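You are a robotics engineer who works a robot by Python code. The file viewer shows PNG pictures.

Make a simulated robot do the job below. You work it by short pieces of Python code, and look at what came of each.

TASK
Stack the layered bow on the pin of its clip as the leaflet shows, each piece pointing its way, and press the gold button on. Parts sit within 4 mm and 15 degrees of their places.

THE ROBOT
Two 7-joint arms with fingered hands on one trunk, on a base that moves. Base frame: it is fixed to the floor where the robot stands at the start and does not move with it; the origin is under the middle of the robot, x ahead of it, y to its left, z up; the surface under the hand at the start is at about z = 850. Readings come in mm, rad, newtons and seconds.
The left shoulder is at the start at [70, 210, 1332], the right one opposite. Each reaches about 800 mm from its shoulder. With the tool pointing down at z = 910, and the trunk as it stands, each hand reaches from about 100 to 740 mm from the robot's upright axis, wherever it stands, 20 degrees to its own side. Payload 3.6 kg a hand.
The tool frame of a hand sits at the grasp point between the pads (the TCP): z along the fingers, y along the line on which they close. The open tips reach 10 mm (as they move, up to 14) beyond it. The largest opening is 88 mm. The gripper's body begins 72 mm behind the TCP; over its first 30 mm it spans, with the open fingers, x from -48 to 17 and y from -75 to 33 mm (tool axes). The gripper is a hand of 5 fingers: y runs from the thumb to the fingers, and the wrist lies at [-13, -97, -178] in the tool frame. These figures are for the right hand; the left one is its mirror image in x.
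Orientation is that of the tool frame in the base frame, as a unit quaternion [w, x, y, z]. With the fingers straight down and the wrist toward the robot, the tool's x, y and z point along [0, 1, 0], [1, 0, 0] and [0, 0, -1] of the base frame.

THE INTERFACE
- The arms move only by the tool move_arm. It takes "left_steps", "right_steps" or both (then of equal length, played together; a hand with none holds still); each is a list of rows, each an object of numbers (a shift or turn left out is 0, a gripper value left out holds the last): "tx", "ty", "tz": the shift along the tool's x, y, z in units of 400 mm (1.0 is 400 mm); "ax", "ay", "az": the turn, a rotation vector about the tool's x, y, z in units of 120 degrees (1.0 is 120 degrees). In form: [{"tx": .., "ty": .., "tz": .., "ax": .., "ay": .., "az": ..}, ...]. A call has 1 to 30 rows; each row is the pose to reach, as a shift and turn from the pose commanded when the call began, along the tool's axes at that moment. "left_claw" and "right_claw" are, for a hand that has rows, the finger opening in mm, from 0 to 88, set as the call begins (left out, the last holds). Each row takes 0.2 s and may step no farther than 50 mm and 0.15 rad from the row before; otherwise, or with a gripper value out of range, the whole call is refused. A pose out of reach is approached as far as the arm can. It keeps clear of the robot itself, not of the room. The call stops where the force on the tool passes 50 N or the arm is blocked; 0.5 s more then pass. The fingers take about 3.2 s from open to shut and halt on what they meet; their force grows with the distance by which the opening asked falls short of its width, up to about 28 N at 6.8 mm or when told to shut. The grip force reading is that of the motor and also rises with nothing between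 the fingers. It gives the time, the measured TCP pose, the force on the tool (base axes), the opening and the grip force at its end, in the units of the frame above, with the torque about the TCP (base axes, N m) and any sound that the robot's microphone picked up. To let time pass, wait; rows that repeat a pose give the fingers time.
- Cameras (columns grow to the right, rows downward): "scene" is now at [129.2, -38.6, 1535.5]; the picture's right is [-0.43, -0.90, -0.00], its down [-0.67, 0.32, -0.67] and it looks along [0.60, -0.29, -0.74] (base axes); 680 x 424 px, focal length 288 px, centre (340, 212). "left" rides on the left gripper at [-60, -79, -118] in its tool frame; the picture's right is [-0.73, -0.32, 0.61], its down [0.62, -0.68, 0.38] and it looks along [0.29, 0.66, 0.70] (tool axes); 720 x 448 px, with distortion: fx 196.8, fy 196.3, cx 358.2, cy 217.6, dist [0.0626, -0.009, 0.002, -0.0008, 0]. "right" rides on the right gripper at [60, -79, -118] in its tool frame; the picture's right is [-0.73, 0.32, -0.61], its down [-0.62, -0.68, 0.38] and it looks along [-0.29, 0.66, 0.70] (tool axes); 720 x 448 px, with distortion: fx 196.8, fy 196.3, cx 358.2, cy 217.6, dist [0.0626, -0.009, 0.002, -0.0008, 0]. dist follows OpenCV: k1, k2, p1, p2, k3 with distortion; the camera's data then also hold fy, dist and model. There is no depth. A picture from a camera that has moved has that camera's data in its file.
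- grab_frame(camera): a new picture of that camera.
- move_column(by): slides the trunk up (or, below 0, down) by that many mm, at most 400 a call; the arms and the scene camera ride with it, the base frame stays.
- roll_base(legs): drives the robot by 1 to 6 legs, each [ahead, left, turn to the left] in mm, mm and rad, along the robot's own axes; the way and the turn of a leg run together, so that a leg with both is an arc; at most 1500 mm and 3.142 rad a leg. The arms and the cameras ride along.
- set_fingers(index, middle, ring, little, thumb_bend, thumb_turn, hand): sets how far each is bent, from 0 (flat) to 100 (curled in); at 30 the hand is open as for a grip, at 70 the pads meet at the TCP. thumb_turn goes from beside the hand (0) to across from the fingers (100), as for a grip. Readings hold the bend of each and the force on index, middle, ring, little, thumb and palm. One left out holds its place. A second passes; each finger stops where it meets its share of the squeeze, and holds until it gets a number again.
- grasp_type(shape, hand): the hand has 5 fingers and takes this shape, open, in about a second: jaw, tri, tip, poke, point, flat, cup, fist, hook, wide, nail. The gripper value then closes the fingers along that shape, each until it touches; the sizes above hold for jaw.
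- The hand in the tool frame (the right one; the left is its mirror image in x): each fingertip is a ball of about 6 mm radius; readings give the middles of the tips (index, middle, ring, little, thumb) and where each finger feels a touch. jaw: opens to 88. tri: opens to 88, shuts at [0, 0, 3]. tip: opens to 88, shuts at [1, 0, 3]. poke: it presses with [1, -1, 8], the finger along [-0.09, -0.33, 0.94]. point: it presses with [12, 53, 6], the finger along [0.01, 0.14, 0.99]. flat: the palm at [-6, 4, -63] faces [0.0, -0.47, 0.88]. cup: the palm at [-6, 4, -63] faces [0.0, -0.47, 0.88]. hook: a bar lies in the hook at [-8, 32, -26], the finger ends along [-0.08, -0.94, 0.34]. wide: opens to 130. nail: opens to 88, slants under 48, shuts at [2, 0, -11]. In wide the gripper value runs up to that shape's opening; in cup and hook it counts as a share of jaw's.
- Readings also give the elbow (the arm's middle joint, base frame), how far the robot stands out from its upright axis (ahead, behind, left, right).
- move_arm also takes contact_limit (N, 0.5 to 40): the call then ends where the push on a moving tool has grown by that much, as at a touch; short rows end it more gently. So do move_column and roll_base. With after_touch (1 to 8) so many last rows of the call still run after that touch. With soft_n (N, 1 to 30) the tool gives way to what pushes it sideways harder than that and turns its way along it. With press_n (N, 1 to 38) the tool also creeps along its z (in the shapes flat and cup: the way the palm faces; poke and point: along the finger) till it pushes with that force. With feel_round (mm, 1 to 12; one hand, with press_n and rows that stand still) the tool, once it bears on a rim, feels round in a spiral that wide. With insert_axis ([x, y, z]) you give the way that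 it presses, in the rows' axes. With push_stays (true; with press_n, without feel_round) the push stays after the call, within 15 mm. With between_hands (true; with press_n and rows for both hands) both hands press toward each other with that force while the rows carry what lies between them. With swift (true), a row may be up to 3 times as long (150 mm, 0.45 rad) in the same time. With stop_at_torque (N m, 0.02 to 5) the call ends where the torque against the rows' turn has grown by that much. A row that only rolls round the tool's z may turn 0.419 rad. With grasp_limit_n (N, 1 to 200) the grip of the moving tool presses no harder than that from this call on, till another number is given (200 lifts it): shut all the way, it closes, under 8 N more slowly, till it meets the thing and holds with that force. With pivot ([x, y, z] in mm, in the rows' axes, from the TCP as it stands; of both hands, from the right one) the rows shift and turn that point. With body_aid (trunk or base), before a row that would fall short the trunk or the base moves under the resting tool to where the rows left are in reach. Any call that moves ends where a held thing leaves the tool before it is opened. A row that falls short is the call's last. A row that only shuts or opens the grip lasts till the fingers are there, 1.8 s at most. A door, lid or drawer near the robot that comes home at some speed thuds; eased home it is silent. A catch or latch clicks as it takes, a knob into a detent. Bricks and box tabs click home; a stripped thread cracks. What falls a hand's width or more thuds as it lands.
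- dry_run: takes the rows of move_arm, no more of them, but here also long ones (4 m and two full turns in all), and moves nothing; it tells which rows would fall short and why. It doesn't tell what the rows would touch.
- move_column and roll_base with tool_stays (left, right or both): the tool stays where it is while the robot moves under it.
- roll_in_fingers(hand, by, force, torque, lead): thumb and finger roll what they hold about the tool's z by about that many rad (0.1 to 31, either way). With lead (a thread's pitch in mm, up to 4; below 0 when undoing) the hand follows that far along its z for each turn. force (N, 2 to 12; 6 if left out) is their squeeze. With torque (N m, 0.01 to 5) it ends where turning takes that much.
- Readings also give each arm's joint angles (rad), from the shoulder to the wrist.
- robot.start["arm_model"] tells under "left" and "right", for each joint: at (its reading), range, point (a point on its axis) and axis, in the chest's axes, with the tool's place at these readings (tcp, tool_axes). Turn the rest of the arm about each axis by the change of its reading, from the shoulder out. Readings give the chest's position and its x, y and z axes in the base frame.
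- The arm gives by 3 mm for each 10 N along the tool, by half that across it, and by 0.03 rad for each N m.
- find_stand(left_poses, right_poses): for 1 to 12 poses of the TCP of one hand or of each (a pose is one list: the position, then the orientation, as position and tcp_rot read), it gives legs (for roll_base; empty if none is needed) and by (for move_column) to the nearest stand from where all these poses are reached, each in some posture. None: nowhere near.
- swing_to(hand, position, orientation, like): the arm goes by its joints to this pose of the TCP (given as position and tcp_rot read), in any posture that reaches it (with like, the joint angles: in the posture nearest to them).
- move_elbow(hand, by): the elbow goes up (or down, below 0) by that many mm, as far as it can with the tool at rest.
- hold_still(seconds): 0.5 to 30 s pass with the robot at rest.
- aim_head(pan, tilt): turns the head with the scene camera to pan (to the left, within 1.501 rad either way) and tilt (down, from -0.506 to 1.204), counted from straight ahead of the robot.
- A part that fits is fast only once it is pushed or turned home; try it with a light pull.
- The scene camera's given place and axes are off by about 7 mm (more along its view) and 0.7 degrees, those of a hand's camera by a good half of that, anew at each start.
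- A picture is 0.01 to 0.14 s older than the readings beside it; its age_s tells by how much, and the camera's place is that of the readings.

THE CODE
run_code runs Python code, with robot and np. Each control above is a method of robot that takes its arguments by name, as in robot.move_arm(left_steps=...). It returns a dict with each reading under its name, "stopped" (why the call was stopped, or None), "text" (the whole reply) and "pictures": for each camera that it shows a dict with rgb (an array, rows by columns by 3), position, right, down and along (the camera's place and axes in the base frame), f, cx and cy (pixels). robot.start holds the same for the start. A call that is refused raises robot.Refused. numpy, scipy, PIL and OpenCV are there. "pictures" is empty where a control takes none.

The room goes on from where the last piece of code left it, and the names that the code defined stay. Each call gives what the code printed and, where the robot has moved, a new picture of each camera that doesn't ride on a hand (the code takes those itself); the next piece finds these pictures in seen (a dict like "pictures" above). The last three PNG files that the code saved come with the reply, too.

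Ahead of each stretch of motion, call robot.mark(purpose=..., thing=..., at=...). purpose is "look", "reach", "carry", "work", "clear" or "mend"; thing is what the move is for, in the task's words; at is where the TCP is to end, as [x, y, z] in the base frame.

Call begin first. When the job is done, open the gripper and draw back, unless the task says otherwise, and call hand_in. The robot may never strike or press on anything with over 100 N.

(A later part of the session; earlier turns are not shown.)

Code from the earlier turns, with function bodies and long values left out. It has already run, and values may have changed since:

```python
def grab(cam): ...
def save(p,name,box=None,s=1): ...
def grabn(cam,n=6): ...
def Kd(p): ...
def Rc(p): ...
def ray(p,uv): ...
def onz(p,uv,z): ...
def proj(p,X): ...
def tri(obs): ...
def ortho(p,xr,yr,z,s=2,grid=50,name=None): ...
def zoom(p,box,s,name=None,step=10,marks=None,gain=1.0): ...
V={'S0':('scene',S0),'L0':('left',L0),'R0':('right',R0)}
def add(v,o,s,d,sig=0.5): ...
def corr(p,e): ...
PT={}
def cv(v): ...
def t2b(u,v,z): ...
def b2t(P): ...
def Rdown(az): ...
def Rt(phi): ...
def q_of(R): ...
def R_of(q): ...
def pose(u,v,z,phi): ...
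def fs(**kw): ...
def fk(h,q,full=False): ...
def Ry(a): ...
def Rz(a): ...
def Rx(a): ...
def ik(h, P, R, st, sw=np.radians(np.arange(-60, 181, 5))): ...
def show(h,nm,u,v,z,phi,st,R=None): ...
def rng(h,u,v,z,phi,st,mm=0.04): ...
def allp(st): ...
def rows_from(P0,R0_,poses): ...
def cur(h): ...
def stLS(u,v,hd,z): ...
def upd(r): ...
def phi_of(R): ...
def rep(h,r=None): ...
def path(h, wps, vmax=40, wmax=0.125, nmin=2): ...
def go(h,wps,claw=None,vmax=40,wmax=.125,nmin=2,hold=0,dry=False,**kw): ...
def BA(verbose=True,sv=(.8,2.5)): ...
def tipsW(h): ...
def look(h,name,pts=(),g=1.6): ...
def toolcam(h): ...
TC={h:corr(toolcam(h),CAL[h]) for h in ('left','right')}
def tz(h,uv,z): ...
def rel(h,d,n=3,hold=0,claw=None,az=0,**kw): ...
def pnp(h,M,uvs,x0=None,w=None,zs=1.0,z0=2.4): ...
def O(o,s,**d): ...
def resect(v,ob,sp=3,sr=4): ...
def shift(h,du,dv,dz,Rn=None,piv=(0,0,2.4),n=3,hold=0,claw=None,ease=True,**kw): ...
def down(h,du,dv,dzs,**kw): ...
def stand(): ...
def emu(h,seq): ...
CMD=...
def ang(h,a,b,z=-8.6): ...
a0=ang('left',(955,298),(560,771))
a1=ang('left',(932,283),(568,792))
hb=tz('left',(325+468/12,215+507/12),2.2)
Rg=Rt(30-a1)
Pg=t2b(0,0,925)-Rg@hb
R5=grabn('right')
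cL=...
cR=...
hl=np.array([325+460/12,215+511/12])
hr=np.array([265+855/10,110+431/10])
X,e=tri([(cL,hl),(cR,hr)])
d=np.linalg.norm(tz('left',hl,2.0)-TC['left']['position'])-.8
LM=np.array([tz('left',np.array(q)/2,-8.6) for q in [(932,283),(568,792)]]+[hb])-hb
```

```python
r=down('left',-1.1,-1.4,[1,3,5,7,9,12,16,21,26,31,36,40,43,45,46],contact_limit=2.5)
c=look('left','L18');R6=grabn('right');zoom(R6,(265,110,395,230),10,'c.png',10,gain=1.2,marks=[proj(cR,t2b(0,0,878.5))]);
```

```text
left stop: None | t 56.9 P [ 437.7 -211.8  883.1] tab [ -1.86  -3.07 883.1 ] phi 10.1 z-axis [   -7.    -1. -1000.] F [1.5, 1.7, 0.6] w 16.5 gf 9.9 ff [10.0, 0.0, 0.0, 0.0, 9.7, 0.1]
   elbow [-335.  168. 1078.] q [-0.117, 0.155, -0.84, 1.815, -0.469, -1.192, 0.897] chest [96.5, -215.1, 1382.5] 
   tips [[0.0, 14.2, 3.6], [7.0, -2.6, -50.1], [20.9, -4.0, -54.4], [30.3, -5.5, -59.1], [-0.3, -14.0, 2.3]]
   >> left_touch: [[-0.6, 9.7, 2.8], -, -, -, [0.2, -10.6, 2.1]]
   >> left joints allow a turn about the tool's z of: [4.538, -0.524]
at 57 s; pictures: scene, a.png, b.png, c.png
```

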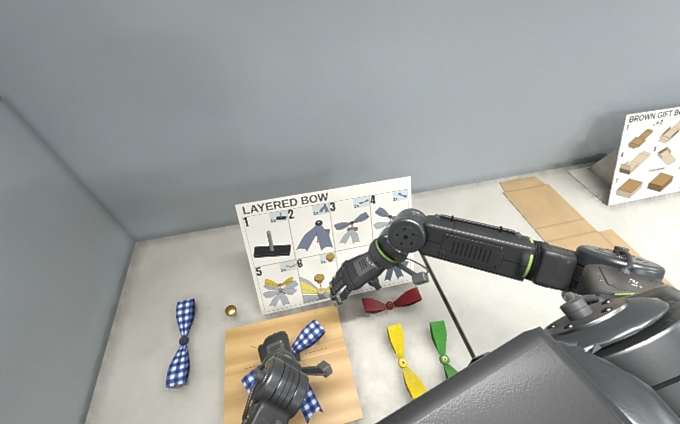

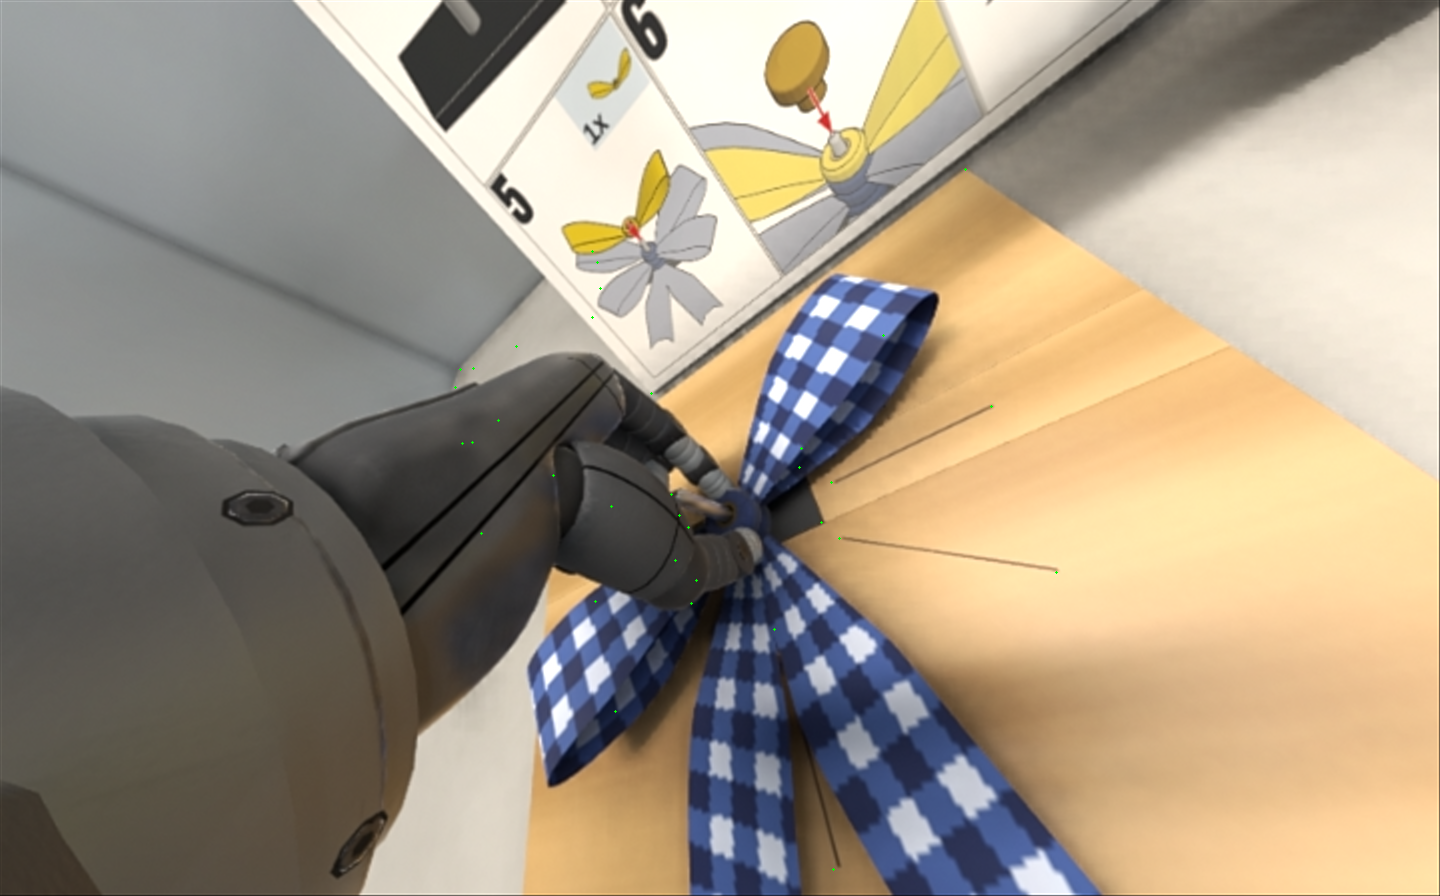

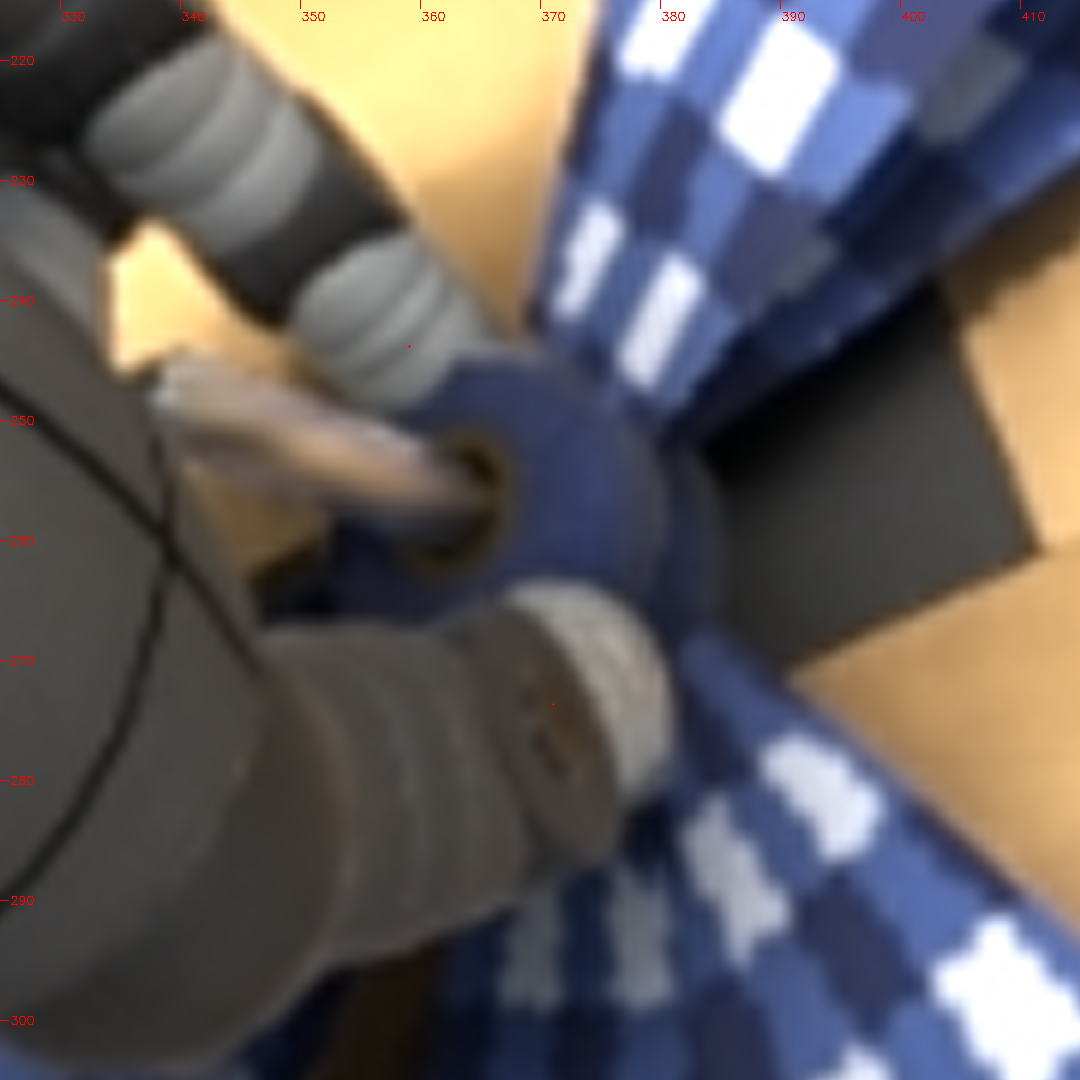

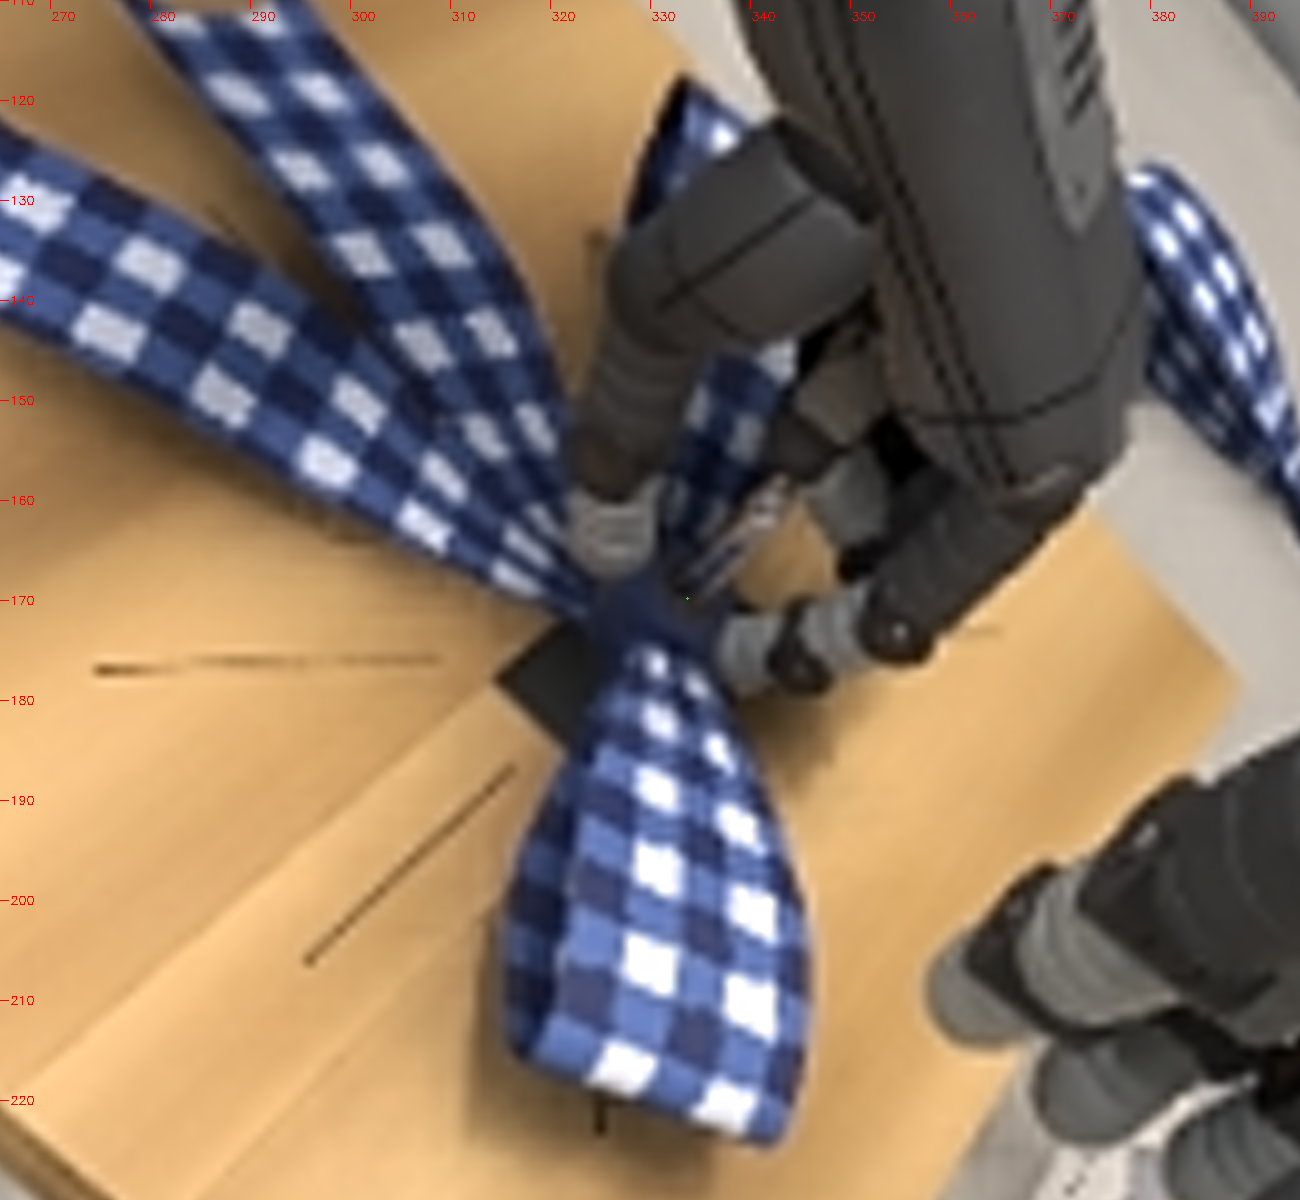

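```python
r=shift('left',.6,1.0,-1.2,Rz(np.radians(1.5))@CMD['left'][1],n=2,contact_limit=3)
robot.mark(purpose='clear',thing='first blue loop of the bow',at=[float(t) for t in t2b(0,0,930)])
r=shift('left',0,0,0,n=1,claw=36)
r=shift('left',0,0,48,n=5)
c=look('left','L19');R6=grabn('right');zoom(R6,(265,110,395,230),10,'c.png',10,gain=1.2,marks=[proj(cR,t2b(0,0,878.5))]);
```

```text
left stop: None | t 57.7 P [ 437.5 -210.7  882.3] tab [ -2.28  -2.04 882.3 ] phi 11.4 z-axis [   -4.    -1. -1000.] F [-0.1, 1.1, 2.6] w 16.5 gf 10.5 ff [10.0, 0.1, 0.0, 0.0, 10.1, 0.1]
   elbow [-334.  166. 1074.] q [-0.12, 0.145, -0.834, 1.808, -0.483, -1.197, 0.913] chest [96.1, -215.3, 1382.5] 
   tips [[0.0, 14.2, 3.6], [7.0, -2.6, -50.1], [20.9, -4.0, -54.4], [30.3, -5.5, -59.1], [-0.3, -14.0, 2.3]]
   >> left_touch: [[-0.1, 9.8, 3.7], -, -, -, [0.3, -10.2, 1.3]]
   >> left joints allow a turn about the tool's z of: [4.712, -0.524]
left stop: None | t 59.4 P [ 438.  -210.2  881.8] tab [ -1.89  -1.45 881.8 ] phi 11.6 z-axis [   -7.    -1. -1000.] F [0.5, 1.2, 0.4] w 33.8 gf 0.1 ff [0.1, 0.2, 0.0, 0.0, 0.0, 0.0]
   elbow [-334.  166. 1074.] q [-0.12, 0.145, -0.833, 1.808, -0.485, -1.197, 0.915] chest [96.5, -215.5, 1382.5] 
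   tips [[-0.1, 25.1, 3.6], [7.4, -3.0, -36.6], [21.4, -6.8, -48.3], [29.8, -7.1, -54.1], [0.1, -24.9, 3.6]]
   >> left_mean force: [-0.3, 0.56, 1.47]
   >> left_touch: [-, [3.1, 0.2, -27.7], -, -, -]
   >> right_mean force: [-0.11, -0.08, -0.06]
   >> left joints allow a turn about the tool's z of: [4.712, -0.524]
left stop: None | t 61.0 P [ 437.4 -208.6  929.3] tab [ -2.81  -0.   929.3 ] phi 11.6 z-axis [   -7.    -1. -1000.] F [0.2, 0.5, 1.3] w 33.7 gf 0.1 ff [0.1, 0.0, 0.0, 0.1, 0.0, 0.0]
   elbow [-334.  166. 1075.] q [-0.113, 0.148, -0.838, 1.967, -0.457, -1.344, 0.843] chest [96.5, -215.6, 1382.6] 
   tips [[-0.1, 25.1, 3.6], [6.6, -3.4, -39.1], [20.7, -6.1, -46.7], [31.1, -7.4, -51.8], [0.1, -24.9, 3.6]]
   >> left joints allow a turn about the tool's z of: [4.712, -0.349]
at 61 s; pictures: scene, a.png, b.png, c.png
```

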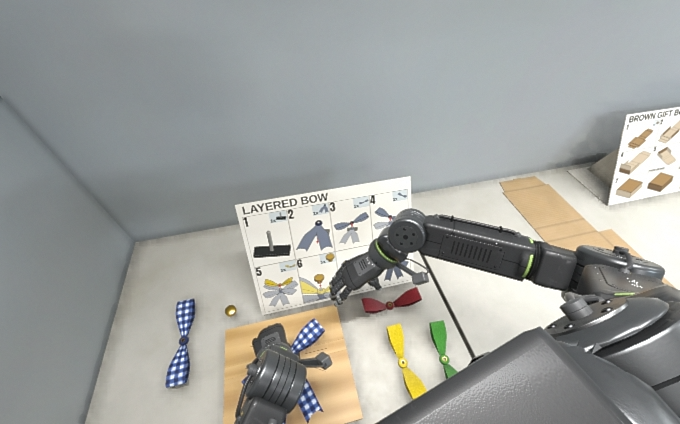

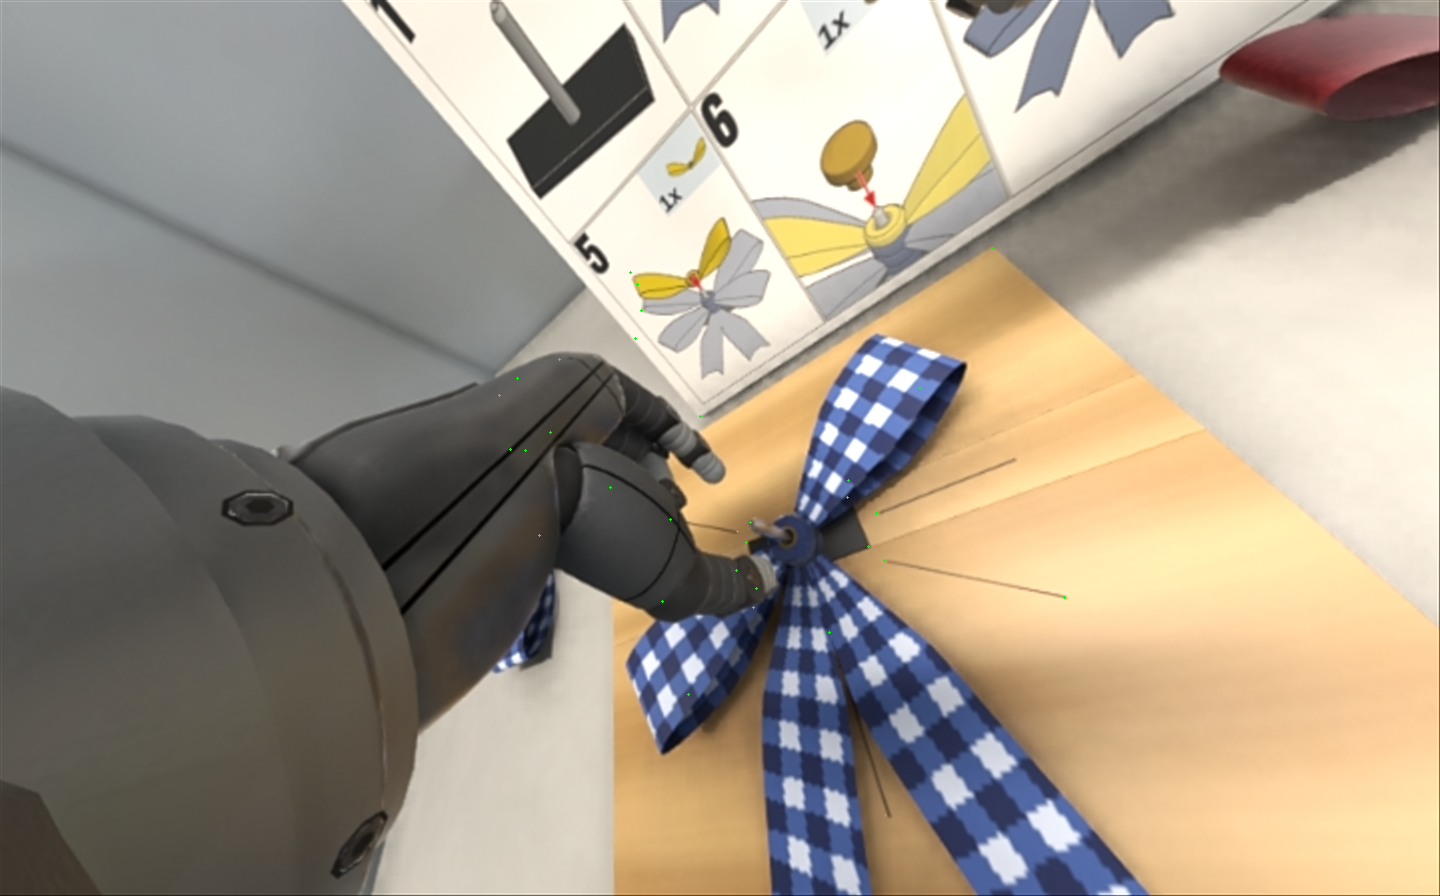

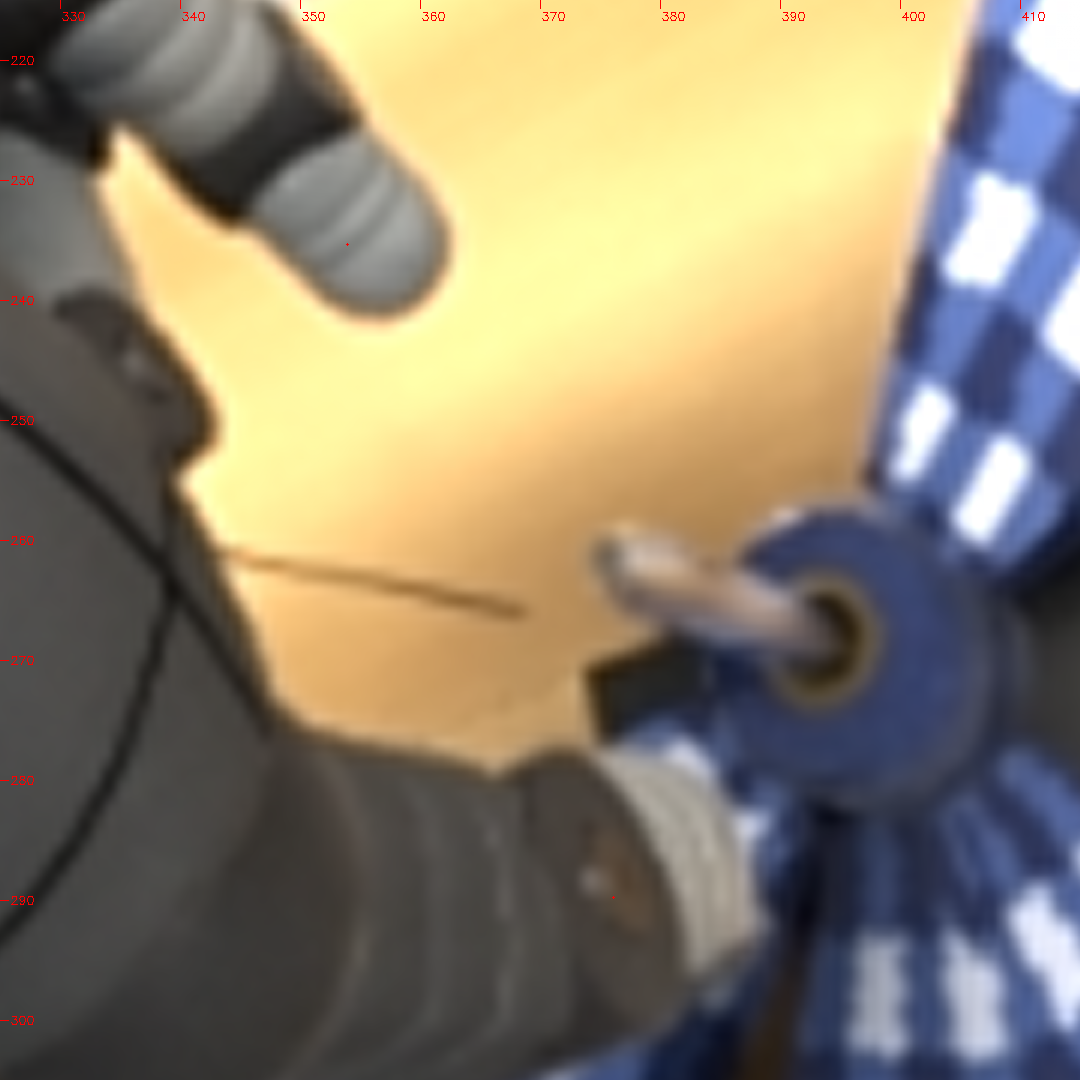

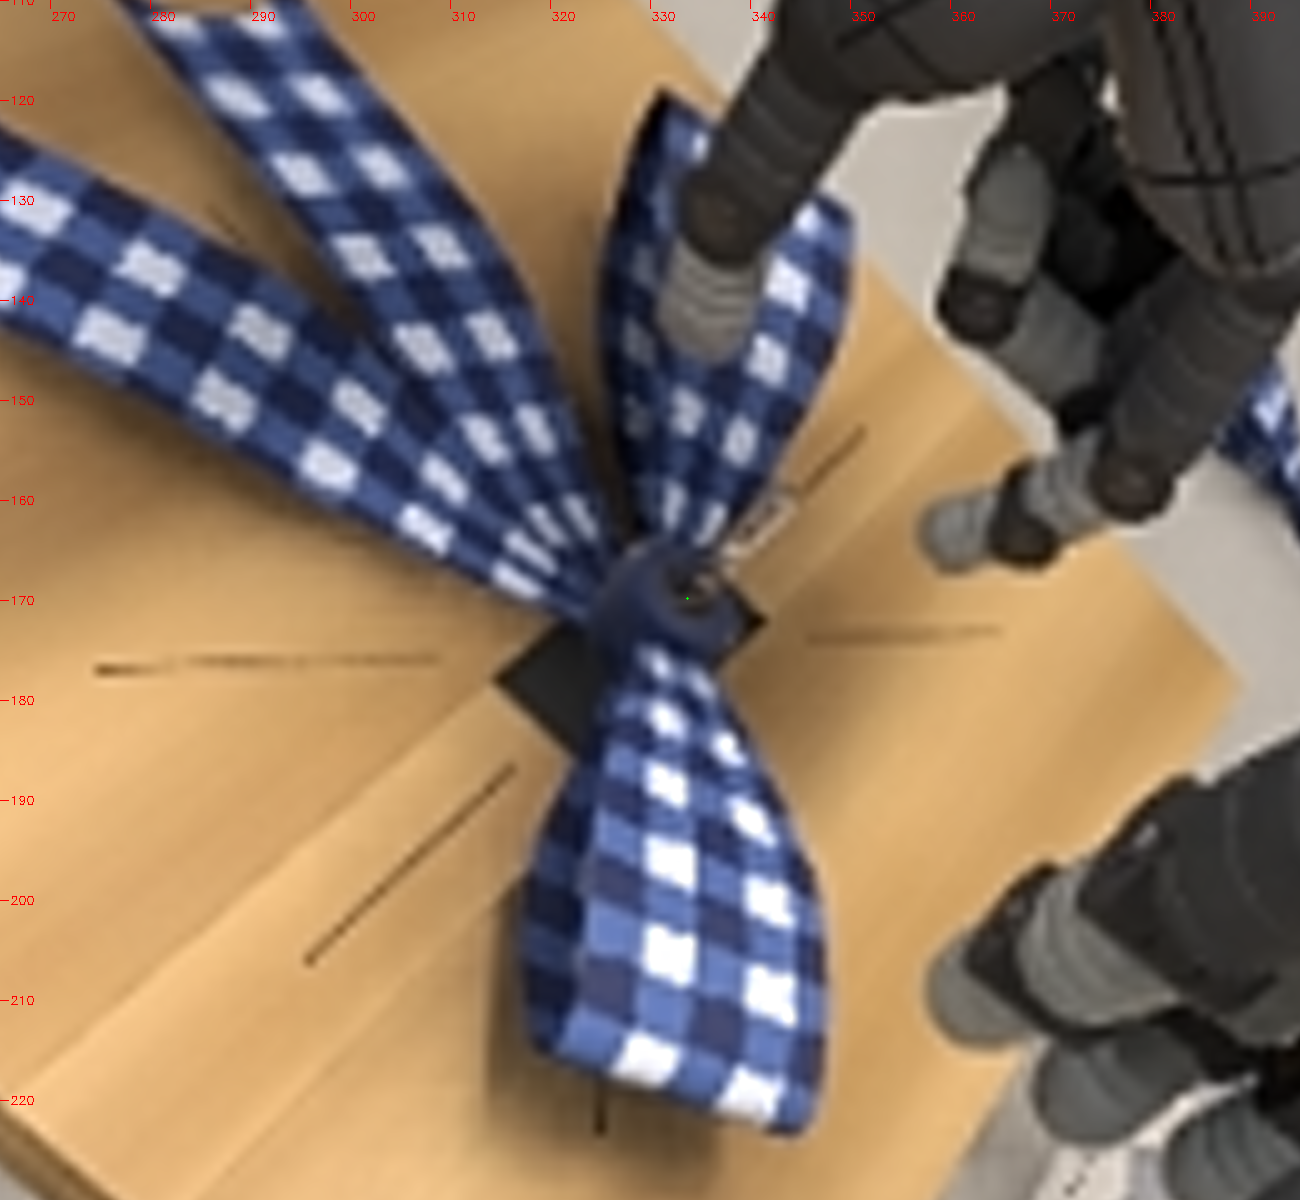

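```python
uB,vB,_=b2t(PT['hB'])
robot.mark(purpose='reach',thing='second blue loop of the bow',at=[float(t) for t in t2b(uB,vB,860.5)])
CMD['left']=(cur('left')[0]*.5+CMD['left'][0]*.5,CMD['left'][1])
r=go('left',[(t2b(55,140,930),Rt(-38)),(t2b(uB-2,vB-5,900),Rt(-73)),(t2b(uB,vB-.5,875),Rt(-76),1.5)],claw=37)
c=look('left','L20',[PT['hB']])
```

```text
left stop: None | t 64.6 P [587.2   2.5 875.8] tab [100.24 237.45 875.8 ] phi -76.0 z-axis [   -2.    -0. -1000.] F [-0.1, -1.3, -0.6] w 33.7 gf 0.2 ff [0.1, 0.1, 0.0, 0.0, 0.1, 0.0]
   elbow [-177.  331. 1180.] q [0.63, 0.59, -0.92, 1.005, 1.62, -1.094, -1.559] chest [97.8, -213.1, 1381.6] 
   tips [[-0.1, 25.1, 3.6], [6.6, -3.4, -39.1], [20.7, -6.1, -46.7], [31.1, -7.4, -51.8], [0.1, -24.9, 3.6]]
   >> left joints allow a turn about the tool's z of: [0.524, -2.618]
at 65 s; pictures: scene, a.png, b.png
```

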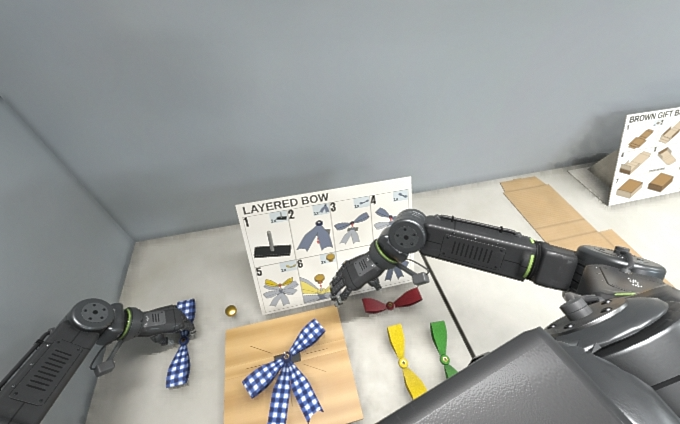

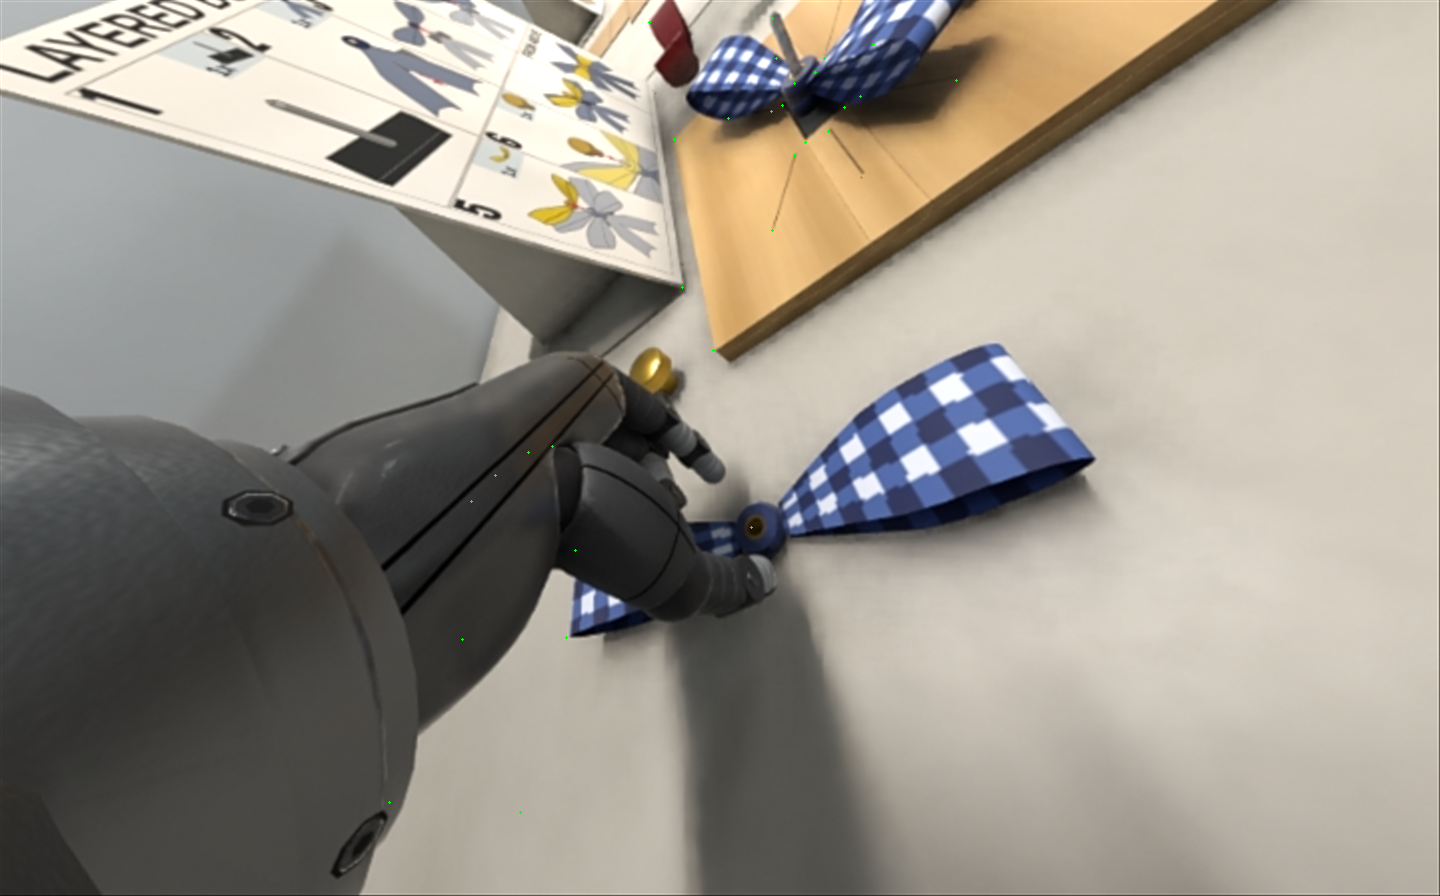

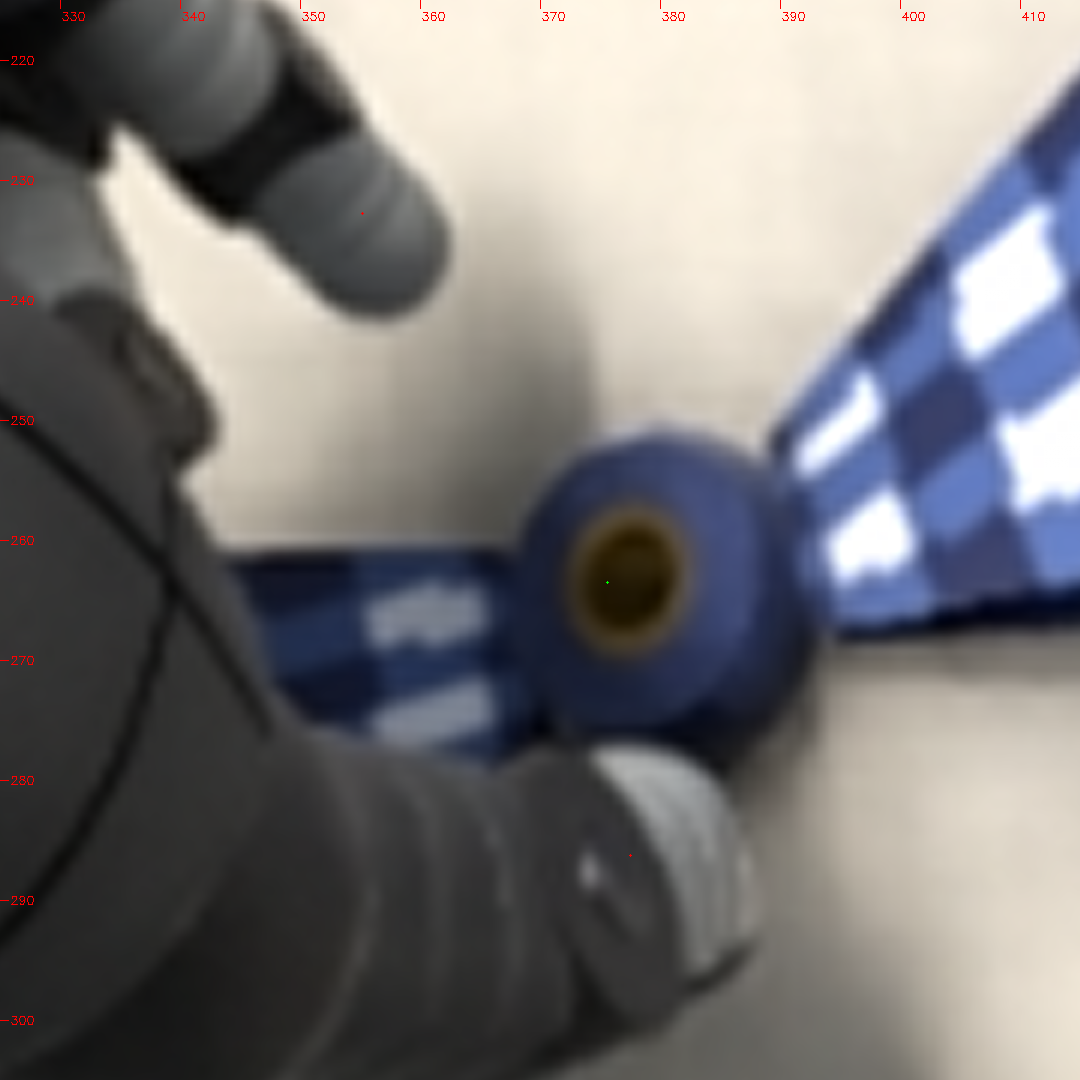

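```python
h_=tz('left',(325+628/12,215+580/12),18.5);print(h_)
r=rel('left',[h_[0]+.2,h_[1]+.5,12.5],n=3,hold=4,press_n=2)
c=look('left','L21',[PT['hB']])
```

```text
[-1.11 -1.27 18.5 ]
left stop: None | t 66.7 P [586.8   4.6 860.5] tab [ 99.42 239.42 860.5 ] phi -76.0 z-axis [   -2.    -0. -1000.] F [-0.3, -0.3, 1.6] w 37.3 gf 0.2 ff [1.9, 0.1, 0.0, 0.0, 0.1, 0.1]
   elbow [-175.  322. 1171.] q [0.627, 0.552, -0.913, 0.925, 1.625, -1.086, -1.616] chest [96.6, -212.8, 1381.5] 
   tips [[0.0, 24.3, 2.6], [6.6, -3.4, -39.1], [20.7, -6.1, -46.7], [31.1, -7.4, -51.8], [0.1, -26.0, 2.0]]
   >> left_mean force: [-0.28, 0.16, 1.68]
   >> left_touch: [[-3.7, 25.7, 9.5], -, -, -, -]
   >> right_mean force: [0.01, -0.05, 0.14]
   >> left joints allow a turn about the tool's z of: [0.524, -2.793]
at 67 s; pictures: scene, a.png, b.png
```

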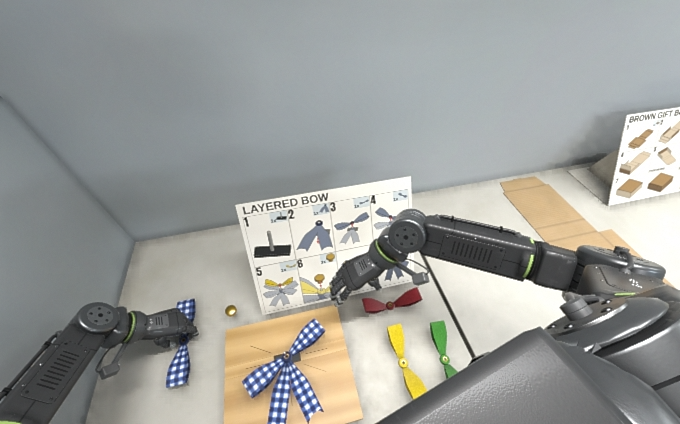

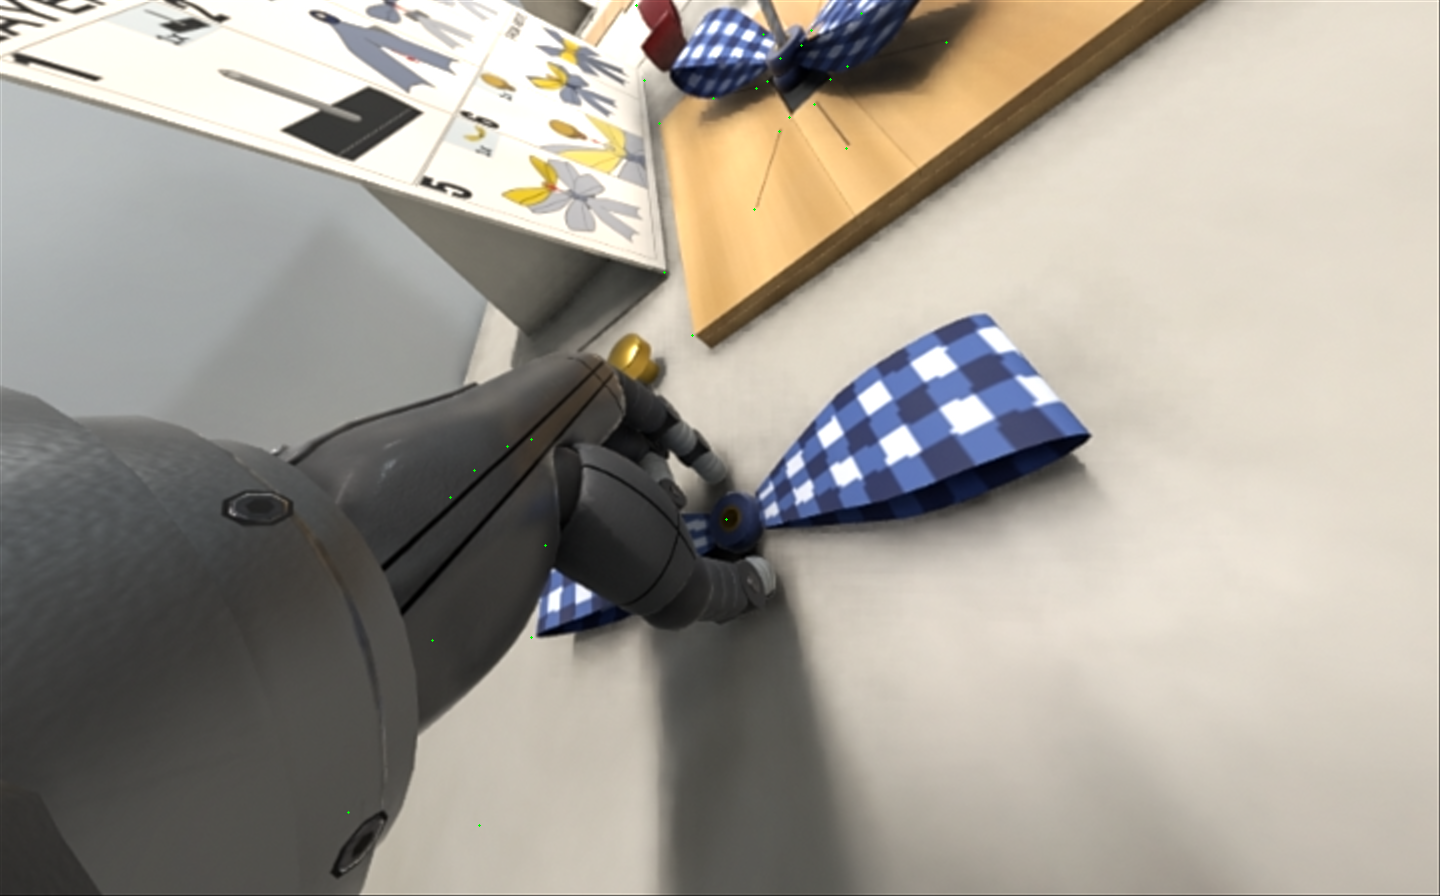

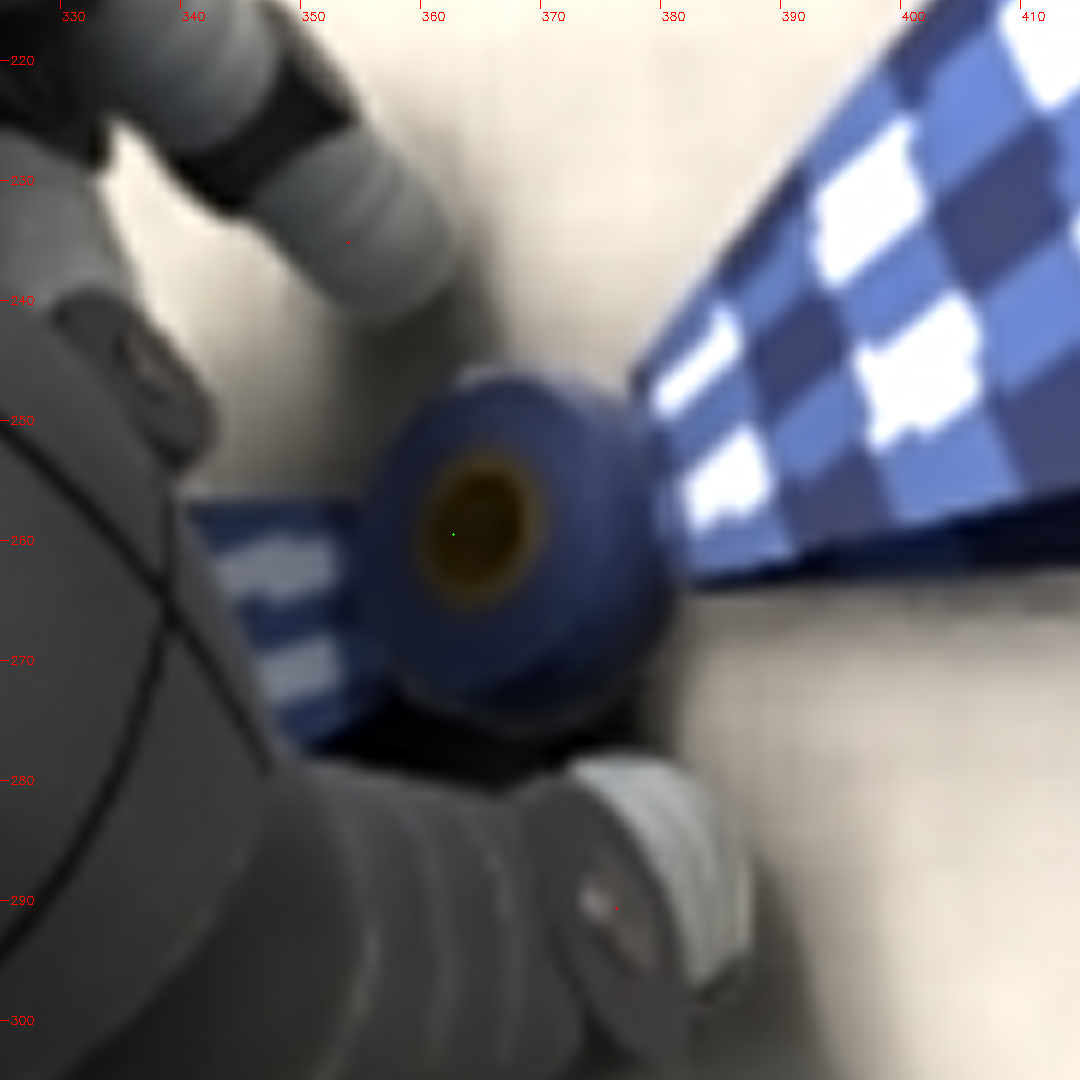

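```python
h_=tz('left',(325+478/12,215+528/12),1.9);print(h_)
r=rel('left',[-.3,0,0],n=1,hold=2,claw=0,grasp_limit_n=10)
if r['left_finger forces'][0]>3 and r['left_finger forces'][4]>3 and r['left_gripper_width']>13:
    robot.mark(purpose='carry',thing='second blue loop of the bow',at=[float(t) for t in t2b(0,0,889)])
    P,R=CMD['left'];u,v,z=b2t(P)
    r=go('left',[(t2b(u,v,z+16),R,3),(t2b(u-12,v-25,915),Rt(-70))],vmax=30)
c=look('left','L22')
```

```text
[-0.39 -1.31  1.9 ]
left stop: None | t 68.8 P [584.7   3.9 860.1] tab [ 97.51 238.3  860.1 ] phi -76.0 z-axis [   -2.     2. -1000.] F [-0.3, 0.8, 2.7] w 14.8 gf 10.1 ff [11.3, 0.1, 0.0, 0.1, 10.9, 0.0]
   elbow [-175.  321. 1168.] q [0.621, 0.557, -0.915, 0.935, 1.621, -1.082, -1.611] chest [96.6, -213.0, 1381.5] 
   tips [[0.4, 12.6, 3.0], [7.2, -3.1, -47.1], [20.6, -5.8, -52.1], [30.2, -6.1, -56.9], [0.7, -14.5, 2.3]]
   >> left_mean force: [0.05, 0.46, 2.55]
   >> left_touch: [[-1.2, 11.2, 3.6], -, -, -, [1.0, -10.9, 2.4]]
   >> right_mean force: [-0.28, 0.1, -0.03]
   >> left joints allow a turn about the tool's z of: [0.524, -2.793]
left stop: None | t 70.6 P [569.  -18.5 914.2] tab [ 86.76 213.15 914.2 ] phi -69.8 z-axis [   -2.    -4. -1000.] F [-0.5, 0.0, 0.2] w 14.6 gf 9.9 ff [9.4, 0.0, 0.0, 0.0, 9.2, 0.0]
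   elbow [-213.  359. 1180.] q [0.557, 0.717, -0.909, 1.353, 1.531, -1.009, -1.225] chest [96.9, -212.7, 1381.5] 
   tips [[0.3, 14.0, 3.1], [7.3, -1.8, -49.0], [21.4, -4.1, -55.2], [30.0, -4.6, -58.7], [0.7, -14.5, 2.3]]
   >> left_touch: [[0.3, 11.0, 3.2], -, -, -, [0.3, -9.9, 2.4]]
   >> left joints allow a turn about the tool's z of: [1.92, -2.269]
at 71 s; pictures: scene, a.png, b.png
```

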